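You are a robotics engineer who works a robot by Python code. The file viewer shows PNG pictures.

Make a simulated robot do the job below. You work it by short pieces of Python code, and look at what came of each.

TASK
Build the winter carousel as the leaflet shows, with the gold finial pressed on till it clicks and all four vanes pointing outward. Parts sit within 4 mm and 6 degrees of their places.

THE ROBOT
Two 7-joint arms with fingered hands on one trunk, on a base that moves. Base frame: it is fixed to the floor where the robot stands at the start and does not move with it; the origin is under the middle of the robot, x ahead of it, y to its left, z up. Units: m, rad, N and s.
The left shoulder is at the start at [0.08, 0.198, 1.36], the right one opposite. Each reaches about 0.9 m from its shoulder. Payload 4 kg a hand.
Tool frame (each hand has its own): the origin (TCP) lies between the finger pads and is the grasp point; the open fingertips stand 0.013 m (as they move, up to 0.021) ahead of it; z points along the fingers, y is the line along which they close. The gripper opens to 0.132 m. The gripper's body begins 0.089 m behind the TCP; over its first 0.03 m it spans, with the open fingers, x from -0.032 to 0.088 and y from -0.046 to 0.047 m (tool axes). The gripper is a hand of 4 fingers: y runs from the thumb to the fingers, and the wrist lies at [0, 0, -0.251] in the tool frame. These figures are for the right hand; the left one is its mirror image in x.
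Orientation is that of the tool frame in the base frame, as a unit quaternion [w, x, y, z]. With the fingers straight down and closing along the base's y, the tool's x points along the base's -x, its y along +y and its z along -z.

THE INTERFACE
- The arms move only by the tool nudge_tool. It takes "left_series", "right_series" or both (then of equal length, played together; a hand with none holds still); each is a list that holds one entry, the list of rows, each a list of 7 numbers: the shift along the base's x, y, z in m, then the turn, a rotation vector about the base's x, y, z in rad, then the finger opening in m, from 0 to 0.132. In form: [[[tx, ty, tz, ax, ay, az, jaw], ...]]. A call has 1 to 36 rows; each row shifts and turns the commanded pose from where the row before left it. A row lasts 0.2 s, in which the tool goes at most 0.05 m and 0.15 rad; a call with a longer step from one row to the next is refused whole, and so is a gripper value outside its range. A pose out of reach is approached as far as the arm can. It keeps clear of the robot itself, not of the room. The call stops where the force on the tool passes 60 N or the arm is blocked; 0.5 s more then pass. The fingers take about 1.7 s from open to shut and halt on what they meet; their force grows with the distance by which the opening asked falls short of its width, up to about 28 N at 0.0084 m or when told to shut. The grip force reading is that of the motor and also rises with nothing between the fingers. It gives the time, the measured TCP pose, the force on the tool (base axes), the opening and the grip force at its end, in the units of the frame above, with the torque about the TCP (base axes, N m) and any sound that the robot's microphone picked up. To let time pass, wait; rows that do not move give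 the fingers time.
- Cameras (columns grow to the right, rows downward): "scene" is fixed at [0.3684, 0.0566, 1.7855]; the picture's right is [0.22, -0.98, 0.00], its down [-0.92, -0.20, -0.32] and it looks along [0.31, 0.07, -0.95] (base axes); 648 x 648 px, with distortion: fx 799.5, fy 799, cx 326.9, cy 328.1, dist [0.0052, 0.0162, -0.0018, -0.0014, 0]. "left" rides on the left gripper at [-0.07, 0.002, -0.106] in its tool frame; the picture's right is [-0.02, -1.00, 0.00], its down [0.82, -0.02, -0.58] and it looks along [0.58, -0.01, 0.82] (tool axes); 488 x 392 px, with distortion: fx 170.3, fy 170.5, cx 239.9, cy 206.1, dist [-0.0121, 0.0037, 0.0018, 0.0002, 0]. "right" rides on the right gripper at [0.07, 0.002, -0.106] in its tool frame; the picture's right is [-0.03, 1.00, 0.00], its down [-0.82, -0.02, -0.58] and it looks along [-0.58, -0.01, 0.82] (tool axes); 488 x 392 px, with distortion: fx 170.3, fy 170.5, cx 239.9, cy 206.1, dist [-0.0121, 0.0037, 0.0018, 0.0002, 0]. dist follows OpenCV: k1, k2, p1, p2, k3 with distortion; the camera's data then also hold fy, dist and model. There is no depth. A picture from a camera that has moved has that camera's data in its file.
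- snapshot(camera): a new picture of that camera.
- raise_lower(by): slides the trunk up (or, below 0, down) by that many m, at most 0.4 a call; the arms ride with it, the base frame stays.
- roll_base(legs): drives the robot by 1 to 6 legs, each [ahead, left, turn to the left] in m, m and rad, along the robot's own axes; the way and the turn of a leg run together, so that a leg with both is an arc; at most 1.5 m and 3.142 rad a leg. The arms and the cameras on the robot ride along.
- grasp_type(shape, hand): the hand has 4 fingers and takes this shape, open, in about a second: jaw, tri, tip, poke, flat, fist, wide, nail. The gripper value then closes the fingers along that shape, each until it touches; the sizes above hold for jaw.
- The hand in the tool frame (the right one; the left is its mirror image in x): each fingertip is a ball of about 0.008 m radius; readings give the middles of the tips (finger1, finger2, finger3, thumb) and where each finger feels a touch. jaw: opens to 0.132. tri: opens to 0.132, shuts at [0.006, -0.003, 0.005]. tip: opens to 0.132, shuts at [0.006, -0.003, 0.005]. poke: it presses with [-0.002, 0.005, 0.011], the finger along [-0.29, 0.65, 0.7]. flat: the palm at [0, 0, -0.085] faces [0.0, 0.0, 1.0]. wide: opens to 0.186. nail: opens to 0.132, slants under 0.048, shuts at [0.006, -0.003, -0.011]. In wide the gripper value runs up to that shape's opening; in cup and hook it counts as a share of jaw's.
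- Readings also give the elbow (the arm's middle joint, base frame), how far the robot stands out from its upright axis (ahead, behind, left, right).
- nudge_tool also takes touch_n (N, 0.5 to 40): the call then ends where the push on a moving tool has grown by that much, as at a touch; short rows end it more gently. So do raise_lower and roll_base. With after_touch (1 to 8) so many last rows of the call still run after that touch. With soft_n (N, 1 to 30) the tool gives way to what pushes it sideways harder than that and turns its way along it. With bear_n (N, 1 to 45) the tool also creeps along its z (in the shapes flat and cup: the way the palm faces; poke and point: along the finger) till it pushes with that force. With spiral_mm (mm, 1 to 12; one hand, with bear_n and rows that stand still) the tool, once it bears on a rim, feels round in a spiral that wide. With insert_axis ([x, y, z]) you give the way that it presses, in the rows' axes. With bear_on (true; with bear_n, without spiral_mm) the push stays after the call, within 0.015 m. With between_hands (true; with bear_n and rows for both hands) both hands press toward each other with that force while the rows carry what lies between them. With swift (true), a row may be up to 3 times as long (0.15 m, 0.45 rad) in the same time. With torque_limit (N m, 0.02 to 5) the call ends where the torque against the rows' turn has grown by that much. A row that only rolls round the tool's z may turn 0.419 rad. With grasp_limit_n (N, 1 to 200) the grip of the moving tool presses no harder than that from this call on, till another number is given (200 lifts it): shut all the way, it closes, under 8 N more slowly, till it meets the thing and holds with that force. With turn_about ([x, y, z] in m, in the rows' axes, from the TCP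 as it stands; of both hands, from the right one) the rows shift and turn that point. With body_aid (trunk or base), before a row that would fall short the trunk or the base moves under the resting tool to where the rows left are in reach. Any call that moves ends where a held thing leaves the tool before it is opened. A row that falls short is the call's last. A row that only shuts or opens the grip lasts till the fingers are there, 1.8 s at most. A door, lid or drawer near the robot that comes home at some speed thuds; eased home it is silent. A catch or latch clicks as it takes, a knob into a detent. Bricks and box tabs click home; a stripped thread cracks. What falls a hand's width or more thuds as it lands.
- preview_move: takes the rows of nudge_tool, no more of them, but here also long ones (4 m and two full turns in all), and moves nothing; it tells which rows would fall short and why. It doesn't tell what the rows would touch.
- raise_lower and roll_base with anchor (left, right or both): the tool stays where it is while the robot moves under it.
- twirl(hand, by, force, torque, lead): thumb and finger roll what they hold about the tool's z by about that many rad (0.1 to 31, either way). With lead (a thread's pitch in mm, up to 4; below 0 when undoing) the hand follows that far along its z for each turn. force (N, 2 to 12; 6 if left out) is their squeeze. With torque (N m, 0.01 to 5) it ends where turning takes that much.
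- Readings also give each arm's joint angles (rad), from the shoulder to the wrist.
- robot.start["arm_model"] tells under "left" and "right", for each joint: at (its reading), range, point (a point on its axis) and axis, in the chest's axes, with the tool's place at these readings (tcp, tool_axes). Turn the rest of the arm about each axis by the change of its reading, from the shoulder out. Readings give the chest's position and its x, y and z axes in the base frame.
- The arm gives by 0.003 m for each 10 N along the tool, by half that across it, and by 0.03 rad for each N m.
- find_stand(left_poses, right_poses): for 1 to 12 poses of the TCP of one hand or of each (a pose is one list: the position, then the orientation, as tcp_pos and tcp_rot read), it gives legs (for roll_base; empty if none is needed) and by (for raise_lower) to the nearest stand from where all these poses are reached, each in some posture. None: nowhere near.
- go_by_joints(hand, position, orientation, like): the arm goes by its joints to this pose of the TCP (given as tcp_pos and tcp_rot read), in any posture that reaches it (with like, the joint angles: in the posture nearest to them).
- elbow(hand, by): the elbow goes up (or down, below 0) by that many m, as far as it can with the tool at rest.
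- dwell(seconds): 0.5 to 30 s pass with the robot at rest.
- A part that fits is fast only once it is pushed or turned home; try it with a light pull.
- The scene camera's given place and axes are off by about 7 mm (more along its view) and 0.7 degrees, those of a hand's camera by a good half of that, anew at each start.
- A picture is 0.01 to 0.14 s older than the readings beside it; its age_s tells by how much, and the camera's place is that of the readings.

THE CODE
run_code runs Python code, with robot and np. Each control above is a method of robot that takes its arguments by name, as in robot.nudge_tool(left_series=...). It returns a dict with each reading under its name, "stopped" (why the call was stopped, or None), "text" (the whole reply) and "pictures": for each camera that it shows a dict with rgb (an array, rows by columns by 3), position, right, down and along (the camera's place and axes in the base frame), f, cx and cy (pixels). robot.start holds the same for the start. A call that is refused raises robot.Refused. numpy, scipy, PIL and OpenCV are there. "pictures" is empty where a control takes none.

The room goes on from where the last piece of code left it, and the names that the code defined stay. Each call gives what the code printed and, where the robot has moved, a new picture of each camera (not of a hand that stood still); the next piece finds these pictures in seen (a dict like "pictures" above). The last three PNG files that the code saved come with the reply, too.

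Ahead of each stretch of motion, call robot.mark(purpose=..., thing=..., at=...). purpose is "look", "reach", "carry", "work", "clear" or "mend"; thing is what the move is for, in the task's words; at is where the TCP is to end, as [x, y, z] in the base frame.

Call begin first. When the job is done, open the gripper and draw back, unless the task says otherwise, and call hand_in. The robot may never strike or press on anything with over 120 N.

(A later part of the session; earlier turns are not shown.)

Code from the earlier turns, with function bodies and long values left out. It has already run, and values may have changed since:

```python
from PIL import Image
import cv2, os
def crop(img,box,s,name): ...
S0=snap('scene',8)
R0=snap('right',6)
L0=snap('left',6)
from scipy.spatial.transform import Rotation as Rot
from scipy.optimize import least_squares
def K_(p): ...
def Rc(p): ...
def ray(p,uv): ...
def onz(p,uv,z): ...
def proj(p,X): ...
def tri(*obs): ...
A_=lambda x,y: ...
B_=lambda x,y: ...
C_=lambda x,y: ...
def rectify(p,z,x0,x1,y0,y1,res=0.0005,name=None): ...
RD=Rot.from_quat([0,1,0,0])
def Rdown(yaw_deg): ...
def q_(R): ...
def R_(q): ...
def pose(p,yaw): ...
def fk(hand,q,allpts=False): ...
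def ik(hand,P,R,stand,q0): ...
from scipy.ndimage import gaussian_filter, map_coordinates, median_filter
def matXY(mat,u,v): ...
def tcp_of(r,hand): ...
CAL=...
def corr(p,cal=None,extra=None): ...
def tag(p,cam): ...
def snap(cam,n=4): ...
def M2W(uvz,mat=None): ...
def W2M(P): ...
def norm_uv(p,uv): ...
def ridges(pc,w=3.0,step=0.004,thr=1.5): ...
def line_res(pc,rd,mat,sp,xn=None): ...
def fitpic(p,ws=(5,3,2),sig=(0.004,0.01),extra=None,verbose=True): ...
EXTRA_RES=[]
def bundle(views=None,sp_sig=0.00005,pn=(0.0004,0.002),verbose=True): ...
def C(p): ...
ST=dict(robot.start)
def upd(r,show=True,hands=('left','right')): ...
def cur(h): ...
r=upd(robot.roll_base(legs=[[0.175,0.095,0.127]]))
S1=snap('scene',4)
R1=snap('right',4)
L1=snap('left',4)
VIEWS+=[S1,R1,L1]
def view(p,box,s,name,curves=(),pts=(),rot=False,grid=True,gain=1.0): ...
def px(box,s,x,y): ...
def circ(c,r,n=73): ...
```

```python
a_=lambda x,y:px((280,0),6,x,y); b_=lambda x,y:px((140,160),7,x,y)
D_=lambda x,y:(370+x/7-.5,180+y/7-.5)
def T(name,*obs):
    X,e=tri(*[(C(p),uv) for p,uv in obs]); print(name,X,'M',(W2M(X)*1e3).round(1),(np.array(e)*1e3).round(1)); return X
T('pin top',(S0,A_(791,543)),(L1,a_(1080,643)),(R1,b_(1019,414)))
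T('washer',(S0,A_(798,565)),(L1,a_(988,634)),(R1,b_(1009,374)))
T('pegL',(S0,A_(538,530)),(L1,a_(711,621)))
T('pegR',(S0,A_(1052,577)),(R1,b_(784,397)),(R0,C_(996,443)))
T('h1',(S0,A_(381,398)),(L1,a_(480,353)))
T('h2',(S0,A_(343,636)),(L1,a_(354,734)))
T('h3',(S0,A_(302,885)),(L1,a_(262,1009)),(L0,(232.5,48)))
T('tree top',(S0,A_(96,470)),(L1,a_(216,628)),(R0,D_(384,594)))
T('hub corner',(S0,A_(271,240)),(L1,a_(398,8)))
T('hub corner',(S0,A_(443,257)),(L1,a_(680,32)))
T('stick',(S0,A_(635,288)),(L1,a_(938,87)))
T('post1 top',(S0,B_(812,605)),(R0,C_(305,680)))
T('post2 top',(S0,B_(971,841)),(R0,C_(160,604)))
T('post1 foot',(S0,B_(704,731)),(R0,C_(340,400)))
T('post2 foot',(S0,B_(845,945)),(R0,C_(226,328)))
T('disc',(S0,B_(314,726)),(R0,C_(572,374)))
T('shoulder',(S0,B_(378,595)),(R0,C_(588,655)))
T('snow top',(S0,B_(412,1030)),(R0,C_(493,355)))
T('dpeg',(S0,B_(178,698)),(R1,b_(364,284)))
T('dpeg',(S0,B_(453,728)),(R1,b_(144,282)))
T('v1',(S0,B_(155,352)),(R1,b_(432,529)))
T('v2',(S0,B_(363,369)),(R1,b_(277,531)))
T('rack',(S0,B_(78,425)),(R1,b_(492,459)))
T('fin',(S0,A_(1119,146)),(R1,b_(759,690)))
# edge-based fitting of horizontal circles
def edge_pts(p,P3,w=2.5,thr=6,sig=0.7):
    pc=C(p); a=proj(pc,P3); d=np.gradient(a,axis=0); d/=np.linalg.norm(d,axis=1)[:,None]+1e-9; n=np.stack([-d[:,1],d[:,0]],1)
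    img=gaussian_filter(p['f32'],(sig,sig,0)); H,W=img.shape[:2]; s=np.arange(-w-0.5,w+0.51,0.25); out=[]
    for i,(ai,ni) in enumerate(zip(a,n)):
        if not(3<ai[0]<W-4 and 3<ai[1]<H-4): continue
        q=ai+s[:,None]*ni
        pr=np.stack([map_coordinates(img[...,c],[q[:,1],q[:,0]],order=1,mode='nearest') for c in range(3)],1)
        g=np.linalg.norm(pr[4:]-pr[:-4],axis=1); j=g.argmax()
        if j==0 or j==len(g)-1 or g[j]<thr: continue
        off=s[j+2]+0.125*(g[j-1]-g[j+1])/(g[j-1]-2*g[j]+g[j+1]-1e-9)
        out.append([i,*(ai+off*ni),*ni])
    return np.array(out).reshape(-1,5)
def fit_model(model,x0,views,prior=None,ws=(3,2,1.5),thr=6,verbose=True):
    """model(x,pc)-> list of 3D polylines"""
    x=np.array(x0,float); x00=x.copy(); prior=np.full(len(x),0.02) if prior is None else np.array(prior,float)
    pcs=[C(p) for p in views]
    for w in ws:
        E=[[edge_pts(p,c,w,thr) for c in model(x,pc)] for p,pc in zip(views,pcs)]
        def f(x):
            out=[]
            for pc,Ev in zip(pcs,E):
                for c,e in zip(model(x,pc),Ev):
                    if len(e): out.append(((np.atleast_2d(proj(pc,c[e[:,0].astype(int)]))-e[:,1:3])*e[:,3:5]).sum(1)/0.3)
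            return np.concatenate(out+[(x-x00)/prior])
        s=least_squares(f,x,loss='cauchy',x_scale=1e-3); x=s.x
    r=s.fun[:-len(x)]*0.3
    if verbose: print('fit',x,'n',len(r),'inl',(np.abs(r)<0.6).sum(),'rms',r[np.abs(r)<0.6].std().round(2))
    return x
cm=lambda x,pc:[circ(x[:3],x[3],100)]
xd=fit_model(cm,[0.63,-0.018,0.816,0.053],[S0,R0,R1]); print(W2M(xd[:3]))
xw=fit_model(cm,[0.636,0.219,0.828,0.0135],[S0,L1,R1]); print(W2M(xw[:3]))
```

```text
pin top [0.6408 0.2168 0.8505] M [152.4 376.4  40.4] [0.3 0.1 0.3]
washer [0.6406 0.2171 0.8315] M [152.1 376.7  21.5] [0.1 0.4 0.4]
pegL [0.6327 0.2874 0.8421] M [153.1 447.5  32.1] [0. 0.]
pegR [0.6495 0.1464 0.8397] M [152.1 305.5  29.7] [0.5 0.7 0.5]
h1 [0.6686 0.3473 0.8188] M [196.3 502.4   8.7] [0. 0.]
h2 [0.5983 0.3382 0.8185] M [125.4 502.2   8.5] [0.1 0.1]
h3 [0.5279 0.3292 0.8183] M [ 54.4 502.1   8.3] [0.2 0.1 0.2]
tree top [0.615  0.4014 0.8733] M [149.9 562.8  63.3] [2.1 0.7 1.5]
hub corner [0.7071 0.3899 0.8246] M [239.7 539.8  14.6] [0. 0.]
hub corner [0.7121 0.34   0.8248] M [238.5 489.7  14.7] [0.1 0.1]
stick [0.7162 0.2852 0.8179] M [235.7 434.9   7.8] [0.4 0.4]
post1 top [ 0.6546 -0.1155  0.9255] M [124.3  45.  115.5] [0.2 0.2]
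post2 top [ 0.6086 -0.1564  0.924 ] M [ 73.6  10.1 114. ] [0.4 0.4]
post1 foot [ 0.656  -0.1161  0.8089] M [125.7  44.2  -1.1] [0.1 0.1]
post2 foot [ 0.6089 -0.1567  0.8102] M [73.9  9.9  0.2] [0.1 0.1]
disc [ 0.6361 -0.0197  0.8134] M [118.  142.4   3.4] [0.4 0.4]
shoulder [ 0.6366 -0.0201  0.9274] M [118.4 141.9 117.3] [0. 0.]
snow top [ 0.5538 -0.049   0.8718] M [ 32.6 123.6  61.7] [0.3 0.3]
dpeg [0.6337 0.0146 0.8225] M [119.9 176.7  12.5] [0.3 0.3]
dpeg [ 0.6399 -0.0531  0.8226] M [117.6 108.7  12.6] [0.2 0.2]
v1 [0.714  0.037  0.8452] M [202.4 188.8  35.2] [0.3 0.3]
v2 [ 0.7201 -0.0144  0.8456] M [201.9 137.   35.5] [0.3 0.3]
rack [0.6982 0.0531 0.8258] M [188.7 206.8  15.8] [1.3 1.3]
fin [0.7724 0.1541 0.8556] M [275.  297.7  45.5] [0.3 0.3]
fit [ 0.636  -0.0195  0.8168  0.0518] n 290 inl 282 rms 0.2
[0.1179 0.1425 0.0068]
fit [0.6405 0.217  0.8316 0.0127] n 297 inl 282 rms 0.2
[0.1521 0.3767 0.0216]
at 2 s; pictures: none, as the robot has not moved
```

```python
def onaxis(p,uv,xy):
    o,d=ray(C(p),uv); t=((np.array(xy[:2])-o[:2])@d[:2])/(d[:2]@d[:2]); X=o+t*d; return X
print('shaft top',W2M(onaxis(S0,B_(394,556),xd)))
robot.mark(purpose='reach',thing='white turntable with its shaft',at=[0.636,-0.02,0.90])
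r=upd(robot.grasp_type(shape='tri',hand='right'))
print(r['right_fingertips'],r['right_width'])
```

```text
shaft top [0.118  0.1427 0.1483]
t 3.1 stopped None
  left [0.5458 0.4781 0.9874] ypr [7.34 0.12 0.11] F [-0.3, 0.7, -0.3] T [-0.03, 0.02, 0.03] w 0.1318 g 0.0
  right [0.4884 0.1029 1.019 ] ypr [ 7.34  0.11 -0.01] F [-0.6, -0.8, -0.4] T [0.03, -0.02, 0.01] w 0.1317 g 0.0
[[0.0177, 0.0744, 0.0048], [-0.0177, 0.0735, 0.0056], [-0.0181, -0.0742, 0.0042], [0.0179, -0.074, 0.0048]] 0.1317
at 3 s; pictures: scene
```

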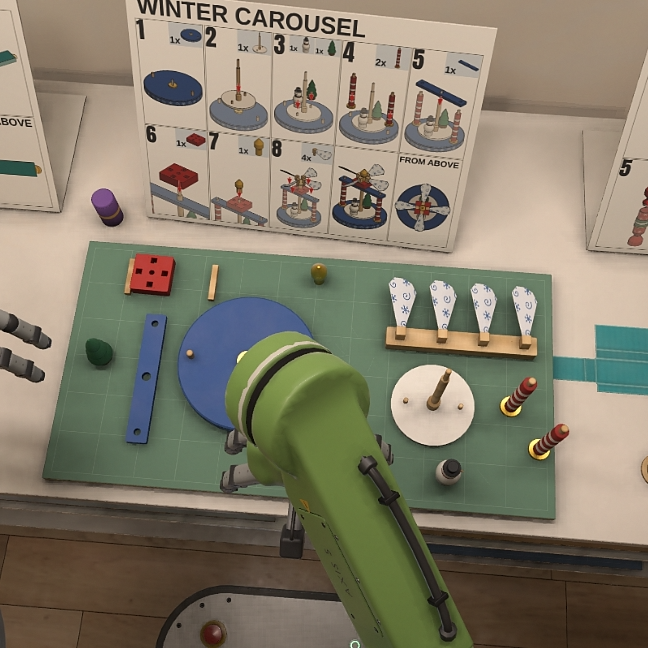

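```python
from scipy.spatial.transform import Slerp
JAW={'left':0.132,'right':0.132}
def path_rows(h,wps,v=0.03,wv=0.13,round_=0.03,nmin=2,n=None):
    """wps: list of (pos, Rot or None, jaw or None); corners are rounded, ends eased"""
    p0,R0_=cur(h); P=[p0];Rs=[R0_];J=[JAW[h]]
    for w in wps:
        w=list(w)+[None]*(3-len(w))
        P.append(np.array(w[0],float)); Rs.append(w[1] if w[1] is not None else Rs[-1]); J.append(w[2] if w[2] is not None else J[-1])
    P=np.array(P); L=np.linalg.norm(np.diff(P,axis=0),axis=1)
    A=np.array([(Rs[i+1]*Rs[i].inv()).magnitude() for i in range(len(L))])
    D=np.maximum(np.maximum(L/v,A/wv),1e-3); Tt=np.r_[0,np.cumsum(D)]
    def pos(t):
        q=np.array([np.interp(t,Tt,P[:,k]) for k in range(3)])
        for i in range(1,len(P)-1):
            dt=min(round_/v,0.5*D[i-1],0.5*D[i])
            if dt>0 and abs(t-Tt[i])<dt:
                a=P[i]+(P[i-1]-P[i])*dt/D[i-1]; b=P[i]+(P[i+1]-P[i])*dt/D[i]; s=(t-Tt[i]+dt)/(2*dt)
                q=(1-s)**2*a+2*s*(1-s)*P[i]+s*s*b
        return q
    N=n or max(nmin,int(np.ceil(Tt[-1]))+2)
    wgt=np.ones(N)
    if N>=4: wgt[0]=wgt[-1]=0.35; wgt[1]=wgt[-2]=0.75
    elif N==3: wgt[0]=wgt[-1]=0.6
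    ts=np.r_[0,np.cumsum(wgt)]/wgt.sum()*Tt[-1]; ts[-1]=Tt[-1]
    sl=Slerp(Tt,Rot.concatenate(Rs)); rows=[]; pp,rp=P[0],Rs[0]
    for t in ts[1:]:
        q=pos(t); R=sl(min(t,Tt[-1]))
        rows.append([*map(float,q-pp),*map(float,(R*rp.inv()).as_rotvec()),float(np.interp(t,Tt,J))]); pp,rp=q,R
    return rows
def run(h,rows,show=True,**kw):
    r=robot.nudge_tool(**{h+'_series':[rows]},**kw); JAW[h]=rows[-1][6]
    return upd(r,show,hands=(h,))
def go(h,wps,v=0.03,wv=0.13,round_=0.03,show=True,nmin=2,**kw):
    return run(h,path_rows(h,wps,v,wv,round_,nmin),show,**kw)
def pv(h,wps,**kw):
    r=robot.preview_move(**{h+'_series':[path_rows(h,wps,**kw)]}); print(r['text'])
def look(cam,n=4,add=True,**kw):
    p=snap(cam,n)
    if cam!='scene':
        p['tcp']=cur(cam); p['tips']=np.array(ST[cam+'_fingertips']); fitpic(p,**kw)
        if add and len(p['rd'])>60: VIEWS.append(p)
    else: p['e']=np.zeros(6)
    return p
YM=7.2
w=[((0.641,-0.019,0.992),Rdown(YM),0.04)]
pv('right',w)
robot.mark(purpose='reach',thing='white turntable with its shaft',at=[0.641,-0.019,0.992])
r=go('right',w); print(r['right_fingertips'])
R2=look('right')
view(R2,(130,60,350,330),4,'a.png'); None
```

```text
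every row is in reach
right fingertips at the last pose, as now bent (base frame): [[0.614, 0.051, 0.987], [0.649, 0.055, 0.987], [0.668, -0.092, 0.987], [0.632, -0.096, 0.987]]
t 5.9 stopped None
  right [ 0.6415 -0.0219  0.9919] ypr [ 7.34  0.11 -0.01] F [-0.5, 0.2, -0.5] T [0.01, -0.03, -0.06] w 0.039 g 0.0
  | right joints allow a turn about the tool's z of: [2.618, -3.491]
[[0.0176, 0.0267, 0.0047], [-0.0174, 0.0271, 0.0046], [-0.0187, -0.0267, 0.0052], [0.0172, -0.028, 0.0056]]
right 467 466 rms 0.2 e mm [ 1.03  0.82 -0.17] deg [0.08 0.   0.07]
at 6 s; pictures: scene, right, a.png
```

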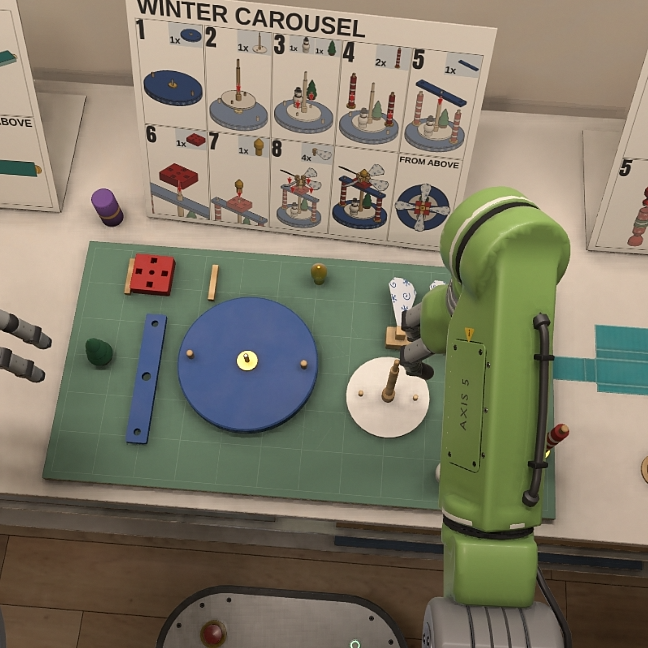

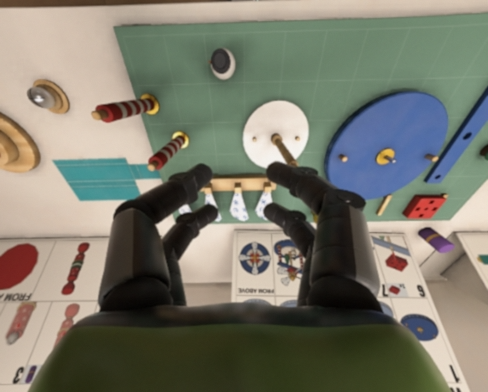

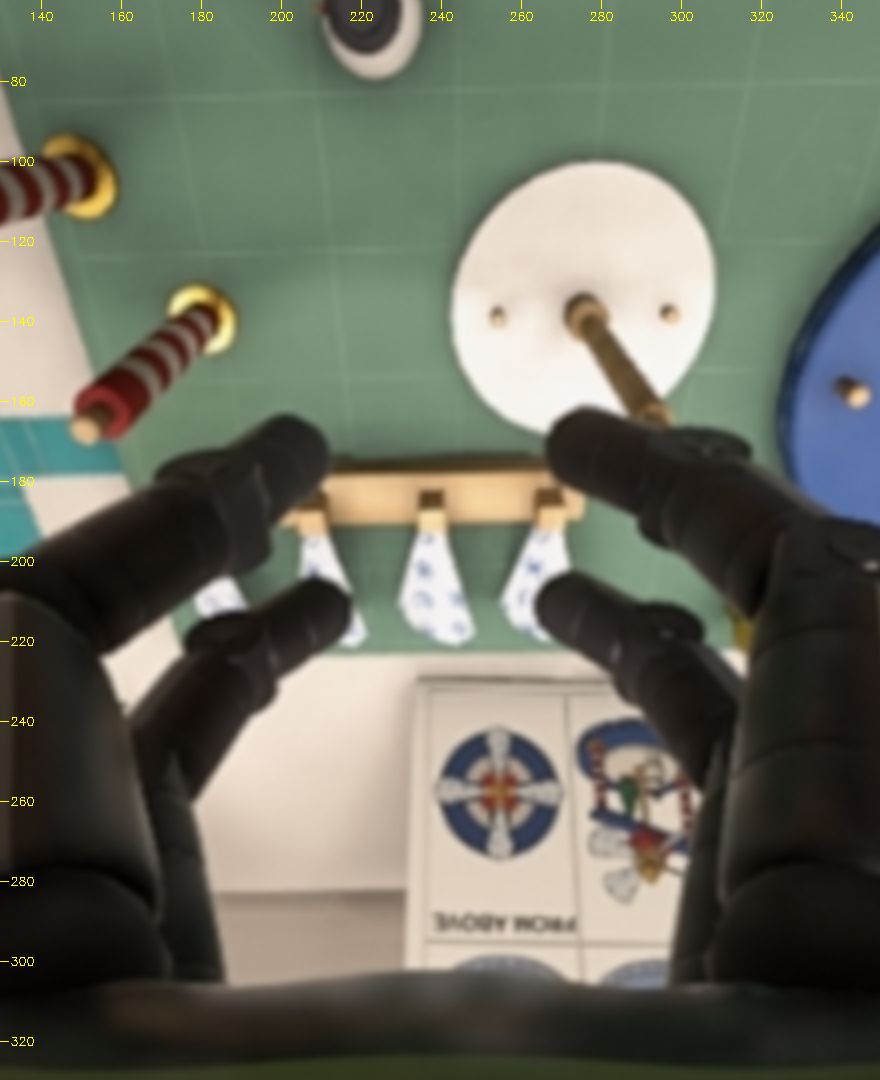

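```python
S2=look('scene')
bundle(verbose=1)
g=onz(C(S2),(388,397),0.8168); print(g)
xd=fit_model(cm,[g[0],g[1],0.8168,0.0518],[S2,R2]); print(W2M(xd[:3]))
xw=fit_model(cm,[0.6405,0.217,0.8316,0.0127],[S2,R2]); print(W2M(xw[:3]))
d=np.abs(S2['f32']-S0['f32']).max(2)
Image.fromarray(np.clip(d*4,0,255).astype(np.uint8)).save('a.png')
view(S2,(335,345,445,445),10,'b.png',curves=[circ(xd[:3],xd[3])])
view(R2,(230,90,320,180),10,'c.png',curves=[circ(xd[:3],xd[3])])
None
```

```text
mat [ 0.5357 -0.1763  0.1234  0.8101] 7.07 sd [0.0019 0.0017 0.0018 0.0017] sp [49.9834 49.9904]
scene [-1.14  6.23  2.07] [1.23 0.25 0.8 ] sd [1.7  1.86 1.73]
left [ 3.71 -4.42 -0.08] [-0.08  0.31 -0.1 ] sd [1.63 1.62 1.65]
right [ 1.73  1.14 -3.48] [-0.32 -0.05  0.01] sd [1.62 1.73 1.7 ]
[0.633  0.035  0.8168]
fit [0.6343 0.0361 0.8163 0.0519] n 182 inl 174 rms 0.2
[0.124  0.1986 0.0062]
fit [0.6403 0.2162 0.8314 0.0127] n 195 inl 192 rms 0.18
[0.1521 0.3767 0.0214]
at 6 s; pictures: a.png, b.png, c.png
```

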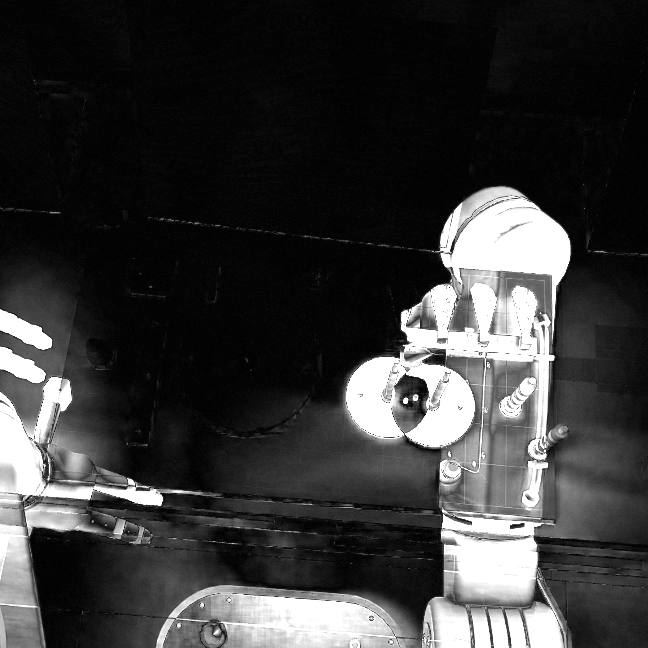

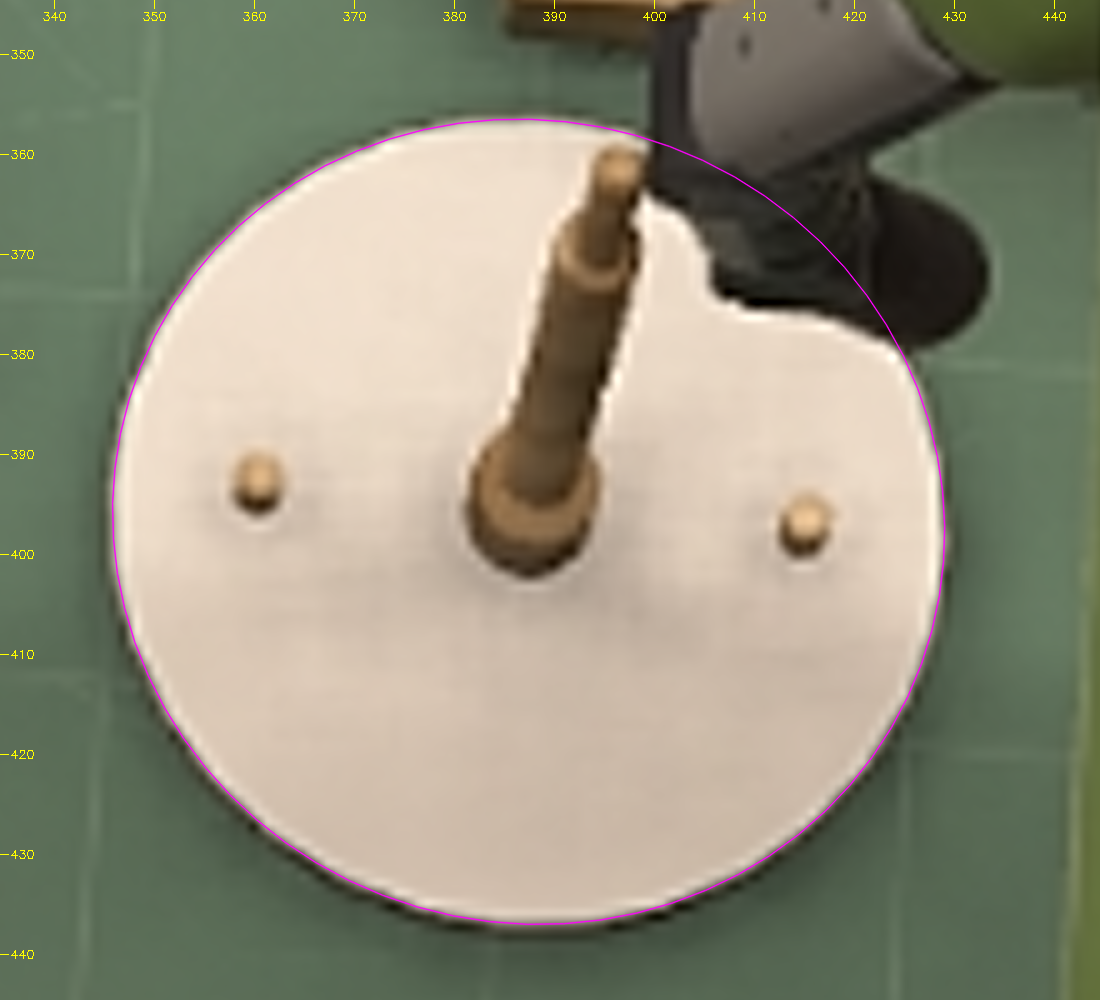

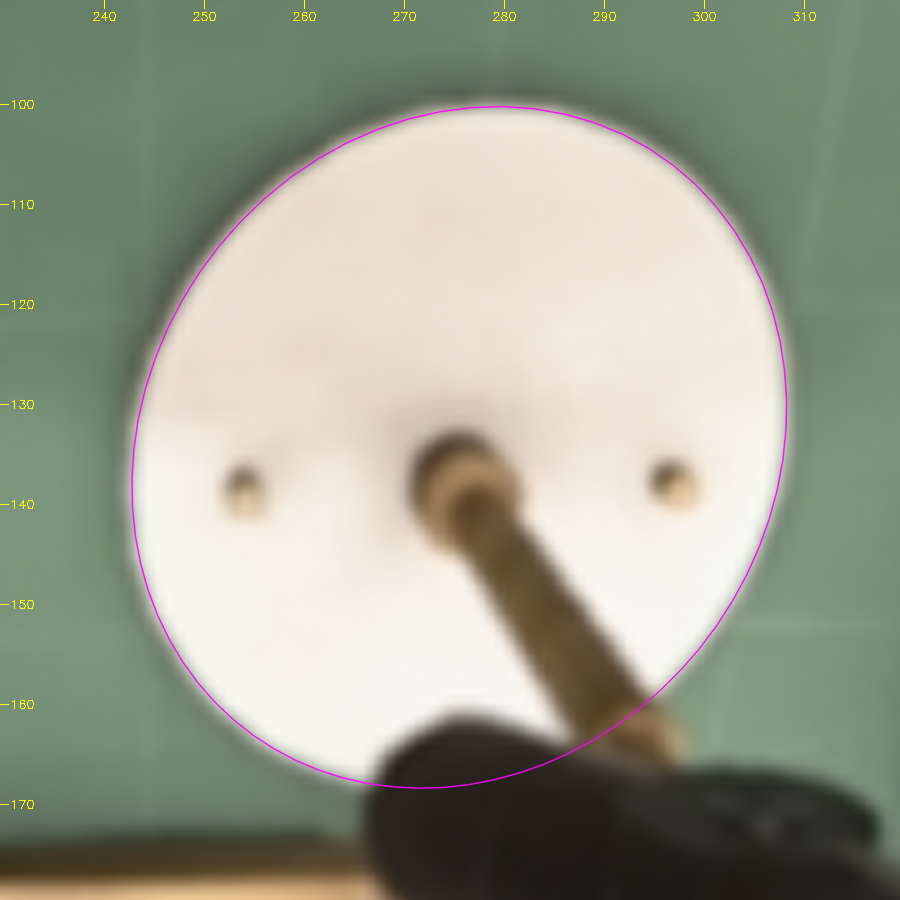

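```python
def sph_sil(c,r,pc,a0=0,a1=360,n=60):
    o=np.array(pc['position']); d=np.array(c)-o; L=np.linalg.norm(d); d/=L
    e1=np.array(pc['right'])-d*(d@pc['right']); e1/=np.linalg.norm(e1); e2=np.cross(d,e1)
    a=np.radians(np.linspace(a0,a1,n)); return np.array(c)-d*r*r/L+r*np.sqrt(1-(r/L)**2)*(np.cos(a)[:,None]*e1+np.sin(a)[:,None]*e2)
def tips_nom(h,w):
    s=1 if h=='right' else -1; y=w/2+0.008
    return np.array([[s*0.018,y,0.005],[-s*0.018,y,0.005],[-s*0.018,-y,0.005],[s*0.018,-y,0.005]])
def tipsW(p,tips=None):
    P,R=p['tcp']; return P+R.apply(p['tips'] if tips is None else tips)
pc=C(R2)
view(R2,(180,150,300,230),10,'a.png',curves=[sph_sil(t,0.008,pc) for t in tipsW(R2,tips_nom('right',0.039))],gain=2.0)
view(S2,(395,335,455,395),12,'b.png',curves=[sph_sil(t,0.008,C(S2)) for t in tipsW(R2,tips_nom('right',0.039))[:2]],gain=2.0)
print(R2['e'])
```

```text
[ 0.0002  0.0002 -0.0001  0.0009 -0.0007  0.0006]
at 6 s; pictures: a.png, b.png
```

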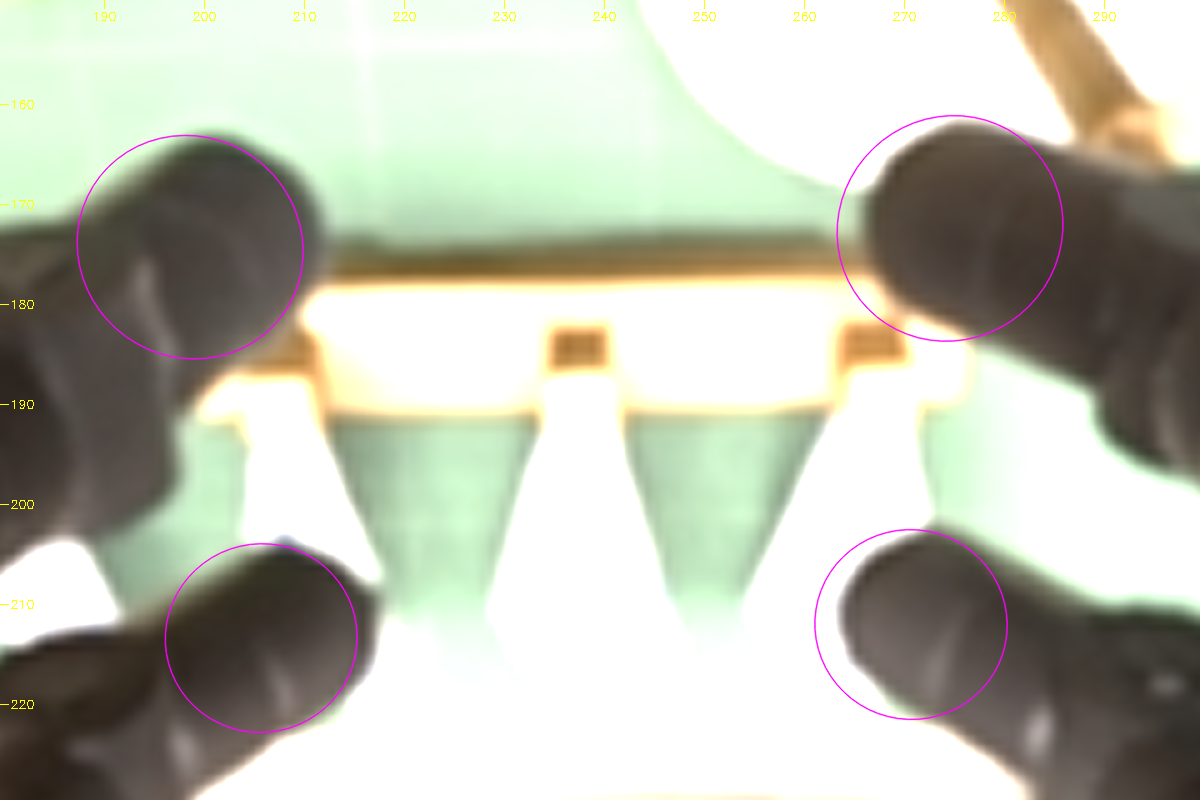

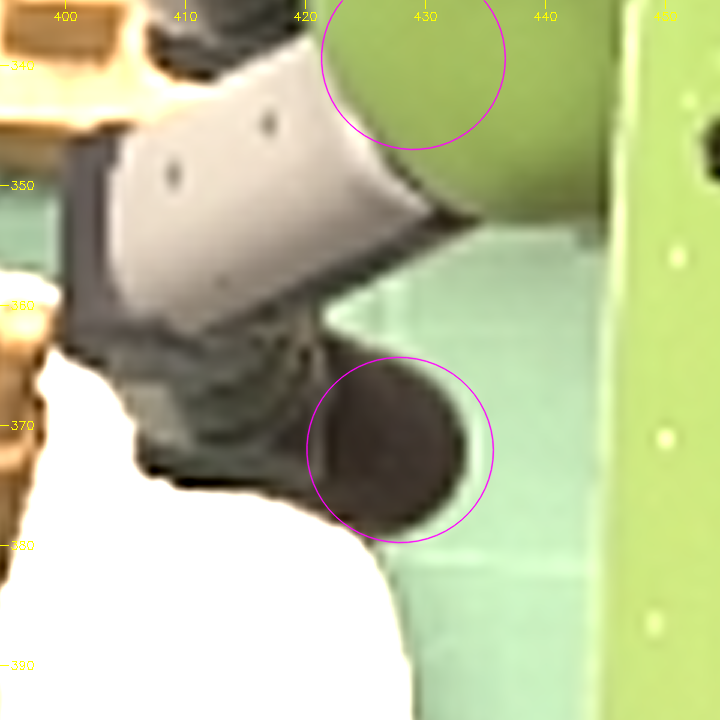

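```python
TOOLCAM={}
for p,h in ((R0,'right'),(L0,'left')):
    P,R=tcp_of(robot.start,h); TOOLCAM[h]=(R.T@(p['o0']-P),R.T@p['R0']); print(TOOLCAM[h][0])
def toolpic(p,cal=None):
    """same picture, camera pose in the tool frame"""
    q=dict(p); q['o0'],q['R0']=TOOLCAM[p['cam']]; q['e']=None; return q
TIPOBS=[]
def add_tips(p,w,arcs,name=None):
    q=toolpic(p); h=p['cam']; tp=tips_nom(h,w); cs=[]
    for i,(a0,a1) in arcs.items():
        m=lambda x,pc:[sph_sil([x[0],x[1],tp[i][2]],x[2],pc,a0,a1,40)]
        x=fit_model(m,[tp[i][0],tp[i][1],0.0078],[q],prior=[.004,.004,0.00005],ws=(4,2.5,1.5),verbose=False)
        uv=proj(C(q),[x[0],x[1],tp[i][2]]); TIPOBS.append((q,tp[i],uv)); print(i,((x[:2]-tp[i][:2])*1e3).round(2),(x[2]*1e3).round(2))
        cs+=m(x,C(q))
    if name: view(q,(90,140,400,250),4,name,curves=cs,gain=1.6)
add_tips(R2,0.039,{0:(100,280),1:(100,280),2:(-100,80),3:(-100,80)},'a.png')
add_tips(L1,0.1318,{0:(-150,10),1:(-150,10),2:(170,330),3:(170,330)},'b.png')
add_tips(R1,0.1317,{0:(170,330),1:(170,280),2:(-100,10),3:(-150,10)},'c.png')
```

```text
[ 0.0671  0.002  -0.1064]
[-0.0692  0.0012 -0.1063]
0 [-2.24  1.16] 7.52
1 [-2.37  1.61] 7.78
2 [-2.46  1.78] 7.83
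3 [-2.37  1.66] 7.51
0 [-2.93 -0.59] 7.81
1 [-2.18 -0.27] 7.79
2 [-0.19 -1.38] 9.17
3 [-2.97  0.45] 7.84
0 [-2.32  0.48] 7.79
1 [-2.55  0.61] 7.79
2 [-2.74  2.82] 7.79
3 [-2.08  3.34] 7.53
at 6 s; pictures: a.png, b.png, c.png
```

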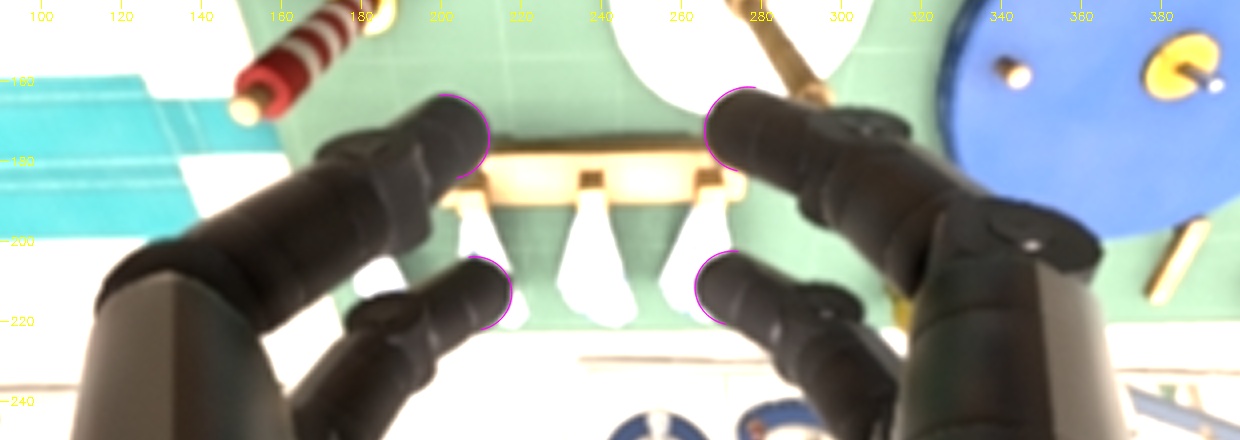

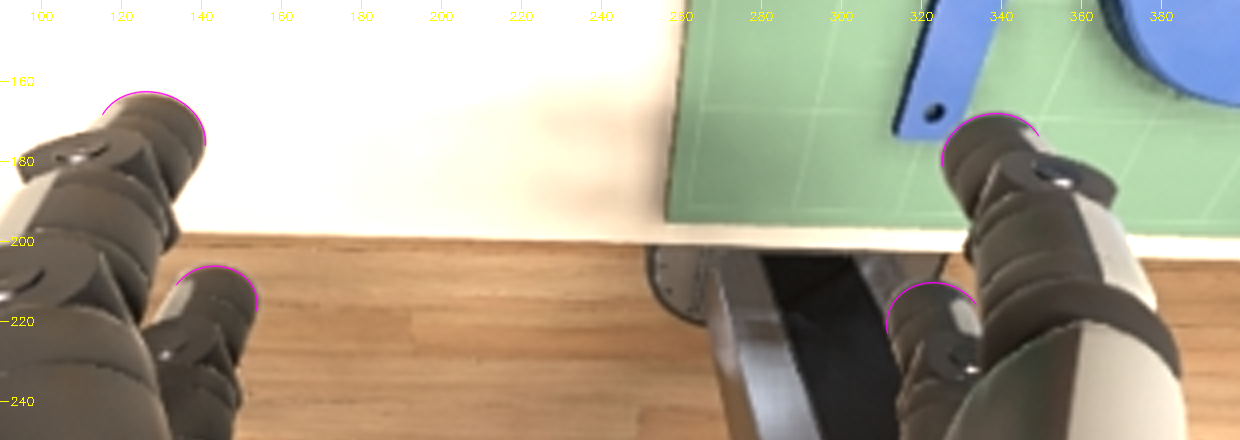

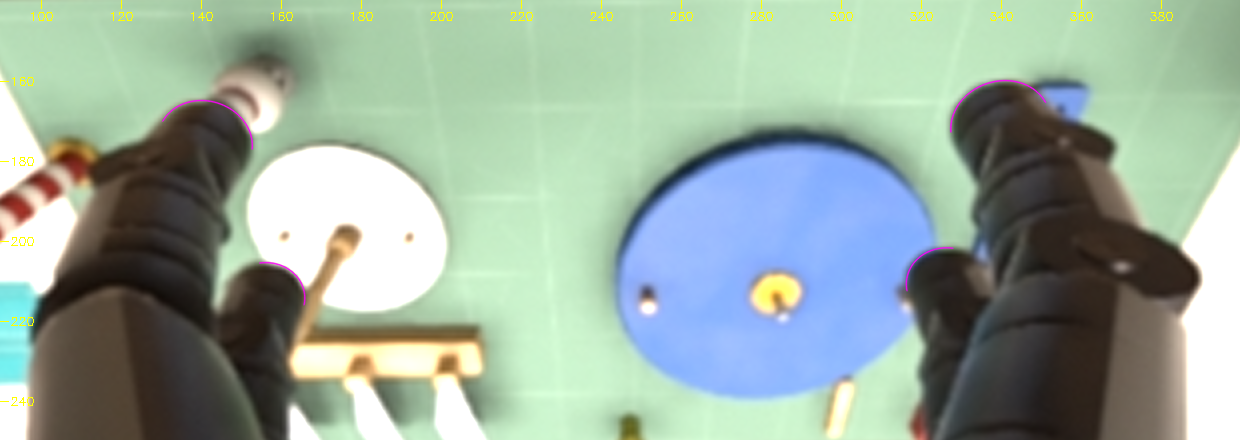

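```python
r=robot.snapshot(camera='right'); print(r['text']); print(r.keys())
for p,P,q in ((R0,[0.314,-0.0452,1.0191],robot.start['right_tcp_rot']),(R1,[0.4905,0.1039,1.0183],None),(R1,[0.4884,0.1029,1.019],None),(R2,ST['right_tcp_pos'],ST['right_tcp_rot'])):
    R=R_(q).as_matrix() if q else Rdown(7.34).as_matrix()
    print(R.T@(p['o0']-P),(R.T@p['R0']).T.ravel())
L2=snap('left',1)
for p,P,q in ((L0,robot.start['left_tcp_pos'],robot.start['left_tcp_rot']),(L1,[0.5466,0.4801,0.9858],None),(L2,[0.5458,0.4781,0.9874],None),(L2,ST['left_tcp_pos'],ST['left_tcp_rot'])):
    R=R_(q).as_matrix() if q else Rdown(7.34).as_matrix()
    print(p['o0'],R.T@(p['o0']-P),(R.T@p['R0']).T.ravel())
print(ST['right_tcp_rot'],ST['left_tcp_rot'],ST['left_tcp_pos'])
```

```text
taken
dict_keys(['stopped', 'text', 'taken', 'pictures'])
[ 0.0671  0.002  -0.1064] [-0.025   0.9997  0.0001 -0.8162 -0.0203 -0.5774 -0.5772 -0.0146  0.8165]
[ 0.0689  0.0006 -0.1071] [-0.0251  0.9997  0.0004 -0.818  -0.0203 -0.5749 -0.5747 -0.0148  0.8182]
[ 0.0667  0.0013 -0.1064] [-0.0251  0.9997  0.0004 -0.818  -0.0203 -0.5749 -0.5747 -0.0148  0.8182]
[ 0.0698  0.002  -0.1058] [-0.0265  0.9996  0.0005 -0.8159 -0.0214 -0.5778 -0.5776 -0.0157  0.8162]
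[0.4872 0.3229 1.0934] [-0.0692  0.0012 -0.1063] [-0.0249 -0.9997 -0.0003  0.8159 -0.0201 -0.5779  0.5777 -0.0146  0.8161]
[0.614  0.4904 1.092 ] [-0.0682  0.0016 -0.1062] [-0.0229 -0.9997 -0.0011  0.8146 -0.018  -0.5797  0.5796 -0.0142  0.8148]
[0.6116 0.489  1.0937] [-0.0667  0.0024 -0.1063] [-0.0252 -0.9997 -0.0003  0.8156 -0.0204 -0.5783  0.5781 -0.0148  0.8158]
[0.6116 0.489  1.0937] [-0.0664  0.0027 -0.1064] [-0.0252 -0.9997 -0.0025  0.8166 -0.0192 -0.5768  0.5766 -0.0165  0.8169]
[-0.001, -0.064, 0.998, 0.0] [-0.001, -0.064, 0.998, 0.001] [0.5459, 0.478, 0.9874]
at 6 s; pictures: none, as the robot has not moved
```

```python
L2=snap('left',4); fitpic(L2,sig=(0.01,0.02)); e1=L1['e'].copy(); fitpic(L1,sig=(0.01,0.02))
print(C(L1)['position'],C(L2)['position'],C(L2)['position']-C(L1)['position'],L2['o0']-L1['o0'])
print(np.degrees(Rot.from_matrix(Rc(C(L2))@Rc(C(L1)).T).as_rotvec()),np.degrees(Rot.from_matrix(L2['R0']@L1['R0'].T).as_rotvec()))
for i in range(3):
    p=snap('right',1); print(p['o0'],p['right'],p['down'])
```

```text
left 266 266 rms 0.215 e mm [ 1.3   0.12 -1.  ] deg [-0.03  0.04 -0.07]
left 268 268 rms 0.208 e mm [ 0.61 -0.27  0.53] deg [0.08 0.06 0.05]
[0.6188 0.487  1.09  ] [0.6171 0.486  1.0902] [-0.0017 -0.001   0.0002] [-0.0024 -0.0014  0.0017]
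[-0.0468 -0.1123  0.0101] [ 0.0626 -0.0925  0.1324]
[ 0.5722 -0.0288  1.0978] [-0.1014  0.9948 -0.0004] [0.8131 0.0831 0.5762]
[ 0.5722 -0.0288  1.0978] [-0.1014  0.9948 -0.0004] [0.8131 0.0831 0.5762]
[ 0.5722 -0.0288  1.0978] [-0.1014  0.9948 -0.0004] [0.8131 0.0831 0.5762]
at 6 s; pictures: none, as the robot has not moved
```

```python
def orth(M): u,s,vt=np.linalg.svd(M); return u@vt
TOOLCAM['right']=(np.array([0.07,0.002,-0.106]),orth(np.array([[-0.025,0.9997,0],[-0.8162,-0.0203,-0.5774],[-0.5772,-0.0146,0.8165]]).T))
TOOLCAM['left']=(np.array([-0.07,0.002,-0.106]),orth(np.array([[-0.025,-0.9997,0],[0.8162,-0.0203,-0.5774],[0.5772,-0.0146,0.8165]]).T))
TIPOBS=[(toolpic(q),t,uv) for i,(q,t,uv) in enumerate(TIPOBS) if i!=6]
def tipres(cal): return np.concatenate([(proj(corr(q,cal),t)-uv)/0.7 for q,t,uv in TIPOBS])
EXTRA_RES[:]=[tipres]
VIEWS.append(L2)
_b=bundle
def bundle(views=None,verbose=True): return _b(views,0.00005,(0.0008,0.0015),verbose)
bundle(verbose=2); print(tipres(CAL).round(1))
def true_tcp(p):
    pc=C(p); qc=C(toolpic(p)); R=Rc(pc)@Rc(qc).T
    return np.array(pc['position'])-R@np.array(qc['position']),Rot.from_matrix(R)
def ypr(R): return (R*RD.inv()).as_euler('zyx',degrees=True).round(2)
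P,R=true_tcp(R2); print(P,ypr(R))
xd=fit_model(cm,[0.6343,0.0361,0.8168,0.0518],[S2,R2]); print(W2M(xd[:3]))
xw=fit_model(cm,[0.6405,0.217,0.8316,0.0127],[S2,R2,L1]); print(W2M(xw[:3]))
b10=lambda x,y:px((335,345),10,x,y); c10=lambda x,y:px((230,90),10,x,y)
p1=T('peg',(S2,b10(259,474)),(R2,c10(681,490))); p2=T('peg',(S2,b10(808,516)),(R2,c10(246,499)))
print('peg yaw',np.degrees(np.arctan2(*(p1-p2)[[1,0]]))-90)
```

```text
mat [ 0.5353 -0.1776  0.1267  0.8118] 7.26 sd [0.0007 0.0005 0.0014 0.0005] sp [49.9839 49.9965]
scene [ 0.4   6.83 -0.18] [1.22 0.19 0.62] sd [0.69 0.99 0.66]
left [ 4.19 -1.24  0.57] [-0.04  0.43 -0.22] sd [0.36 0.35 0.44]
right [-0.13  1.99 -5.4 ] [-0.29  0.04 -0.13] sd [0.27 0.27 0.4 ]
   left 300 [ 0.38 -0.66  0.01] [-0.06 -0.02  0.01]
   right 189 [-0.71 -0.74  0.2 ] [ 0.01  0.01 -0.01]
   right 245 [-0.78  0.4  -0.06] [-0.06  0.01  0.01]
   left 268 [ 0.42 -0.05  0.69] [0.05 0.02 0.08]
   right 466 [-0.15  0.96 -0.41] [ 0.06 -0.01  0.05]
   left 266 [ 0.99  0.14 -0.38] [-0.   -0.01 -0.02]
[ 0.2  0.9 -0.6 -0.2  0.3 -0.5  0.9  0.4  0.4  0.5  0.1 -1.  -0.8  1.3  0.1  1.   0.  -0.2 -0.7 -1.  -0.9  0.7]
[ 0.6416 -0.0208  0.9913] [7.31 0.07 0.04]
fit [0.6333 0.0351 0.8179 0.0519] n 182 inl 173 rms 0.2
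[0.124  0.1986 0.0061]
fit [0.6386 0.2153 0.8333 0.0126] n 292 inl 278 rms 0.2
[0.152  0.3766 0.0215]
peg [0.629  0.0688 0.8259] M [124.  232.6  14.1] [0.3 0.3]
peg [0.6374 0.0013 0.8267] M [123.8 164.6  14.9] [0.3 0.3]
peg yaw 7.094944828277207
at 6 s; pictures: none, as the robot has not moved
```

```python
NEAR={'right':np.array([0.018,0,0.005]),'left':np.array([-0.018,0,0.005])}
FAR={'right':np.array([-0.018,0,0.005]),'left':np.array([0.018,0,0.005])}
EST={}
def cur(h):
    if h in EST: return EST[h][0].copy(),EST[h][1]
    return np.array(ST[h+'_tcp_pos'],float),R_(ST[h+'_tcp_rot'])
def rd(h): return np.array(ST[h+'_tcp_pos'],float),R_(ST[h+'_tcp_rot'])
def run(h,rows,show=True,**kw):
    P,R=cur(h)
    r=robot.nudge_tool(**{h+'_series':[rows]},**kw); JAW[h]=rows[-1][6]
    upd(r,show,hands=(h,))
    for w in rows: P=P+w[:3]; R=Rot.from_rotvec(w[3:6])*R
    if r['stopped'] or any(k in kw for k in('bear_n','soft_n')) or np.linalg.norm(P-rd(h)[0])>0.004: EST.pop(h,None)
    else: EST[h]=(P,R)
    return r
def look(cam,n=4,add=True,**kw):
    p=snap(cam,n)
    if cam!='scene':
        p['tips']=np.array(ST[cam+'_fingertips']); p['w']=ST[cam+'_width']; fitpic(p,ws=(3,2),sig=(0.0015,0.003),**kw)
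        if add and len(p['rd'])>60: VIEWS.append(p)
        P,R=true_tcp(p); p['tcp']=(P,R); print('  seen tcp',P,ypr(R),'vs expected',((P-cur(cam)[0])*1e3).round(1),'vs reading',((P-rd(cam)[0])*1e3).round(1))
        EST[cam]=(P,R)
    else: p['e']=np.zeros(6)
    return p
EST['right']=true_tcp(R2)
YM=7.25
Rg=Rdown(YM); Pg=np.array([xd[0],xd[1],0.900])-Rg.apply(NEAR['right'])
robot.mark(purpose='reach',thing='white turntable with its shaft',at=Pg.tolist())
r=go('right',[([Pg[0],Pg[1],0.988],Rg,0.036),(Pg,Rg,0.028)],round_=0.02)
R3=look('right')
x3=fit_model(cm,xd,[R3],prior=[.005,.005,.0001,.0001]); print((x3-xd)*1e3)
view(R3,(150,30,330,240),5,'a.png',curves=[circ(x3[:3],x3[3]),circ([x3[0],x3[1],0.9],0.005)])
None
```

```text
t 7.7 stopped None
  right [0.6501 0.0387 0.9062] ypr [ 7.34  0.11 -0.01] F [-0.5, 0.5, -0.3] T [-0.04, 0.0, 0.01] w 0.0282 g 0.0
  | right joints allow a turn about the tool's z of: [2.443, -4.014]
right 333 333 rms 0.163 e mm [-1.38 -0.7   0.16] deg [ 0.04 -0.08 -0.01]
  seen tcp [0.6499 0.039  0.9067] [ 7.31  0.04 -0.04] vs expected [-1.2  1.5  1.7] vs reading [-0.2  0.3  0.5]
fit [0.6332 0.0351 0.8179 0.0519] n 82 inl 79 rms 0.19
[-0.1241 -0.0101 -0.0036 -0.014 ]
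at 8 s; pictures: scene, right, a.png
```

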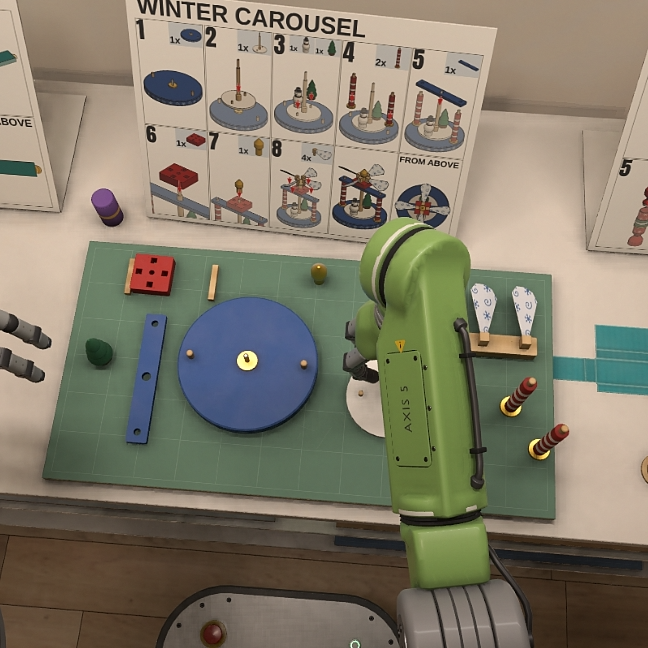

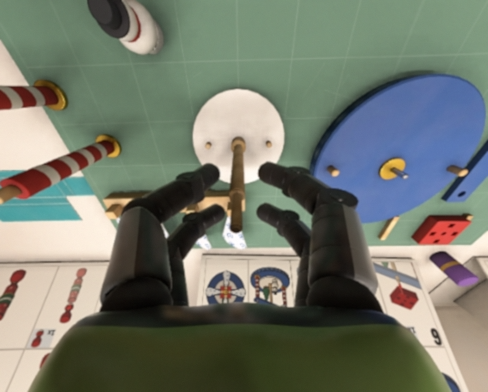

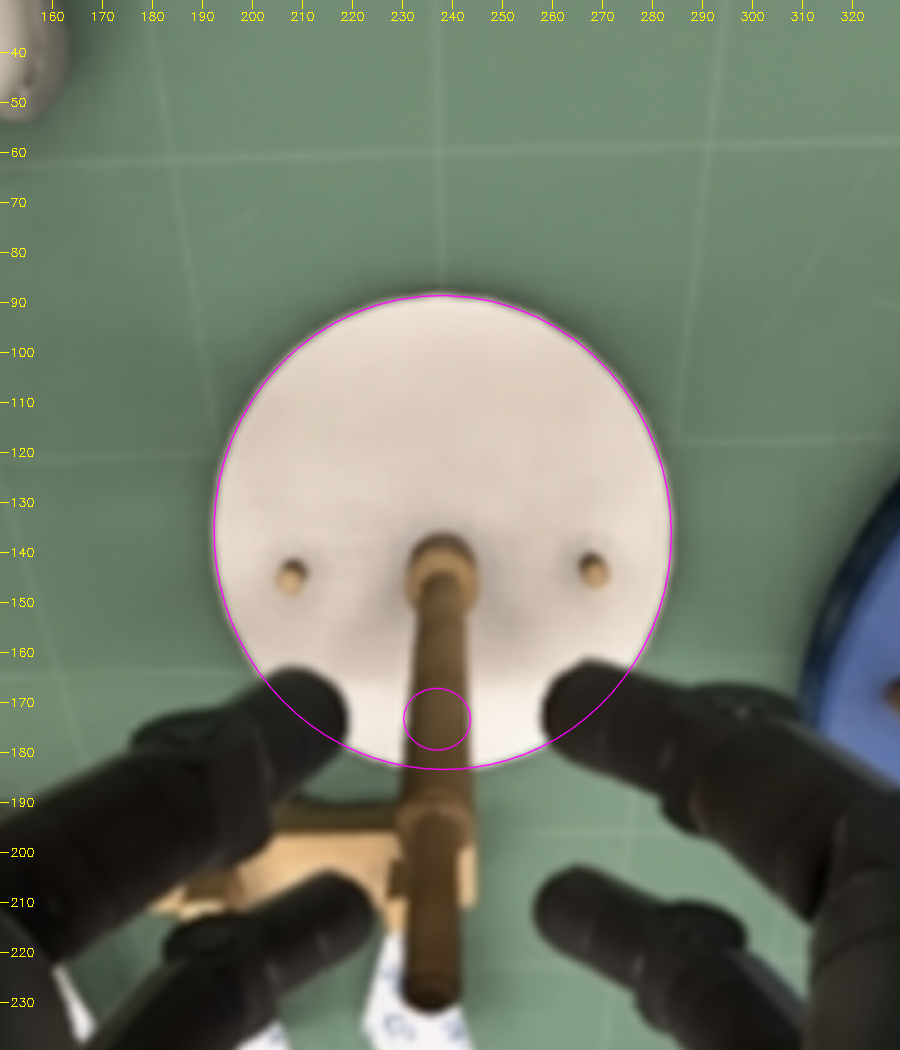

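```python
Pg=np.array([x3[0],x3[1],0.9017])-Rg.apply(NEAR['right']); d=Pg-cur('right')[0]; print(d)
robot.mark(purpose='reach',thing='white turntable with its shaft',at=Pg.tolist())
r=run('right',[[*(d*0.6),0,0,0,0.022],[*(d*0.4),0,0,0,0.016],[0,0,0,0,0,0,0.0]],grasp_limit_n=20)
print(r['right_fingertips'])
R4=look('right')
x4=fit_model(cm,xd,[R4],prior=[.005,.005,.0001,.0001]); print((x4-xd)*1e3)
view(R4,(170,70,310,240),6,'a.png',curves=[circ(x4[:3],x4[3]),circ([x4[0],x4[1],0.9017],0.005)],gain=1.3)
None
```

```text
[ 0.0011 -0.0015 -0.    ]
t 9.2 stopped None
  right [0.6496 0.0367 0.906 ] ypr [ 7.34  0.11 -0.01] F [0.1, 0.3, 0.2] T [-0.01, 0.0, 0.01] w 0.012 g 20.1
  | right_touch: [[0.0181, 0.0043, 0.0039], -, -, [0.0166, -0.0044, 0.0032]]
  | right joints allow a turn about the tool's z of: [2.443, -4.014]
[[0.0182, 0.0093, 0.0031], [-0.0175, 0.005, 0.0011], [-0.0175, -0.0055, 0.0009], [0.0179, -0.0106, 0.0033]]
right 328 328 rms 0.155 e mm [-0.58 -0.29 -0.99] deg [ 0.14 -0.12  0.09]
  seen tcp [0.6502 0.0373 0.9062] [7.32 0.01 0.05] vs expected [-0.8 -0.1 -0.5] vs reading [0.6 0.6 0.2]
fit [0.6339 0.0351 0.8179 0.052 ] n 73 inl 72 rms 0.17
[ 0.5732 -0.0502  0.0131  0.1175]
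at 9 s; pictures: scene, right, a.png
```

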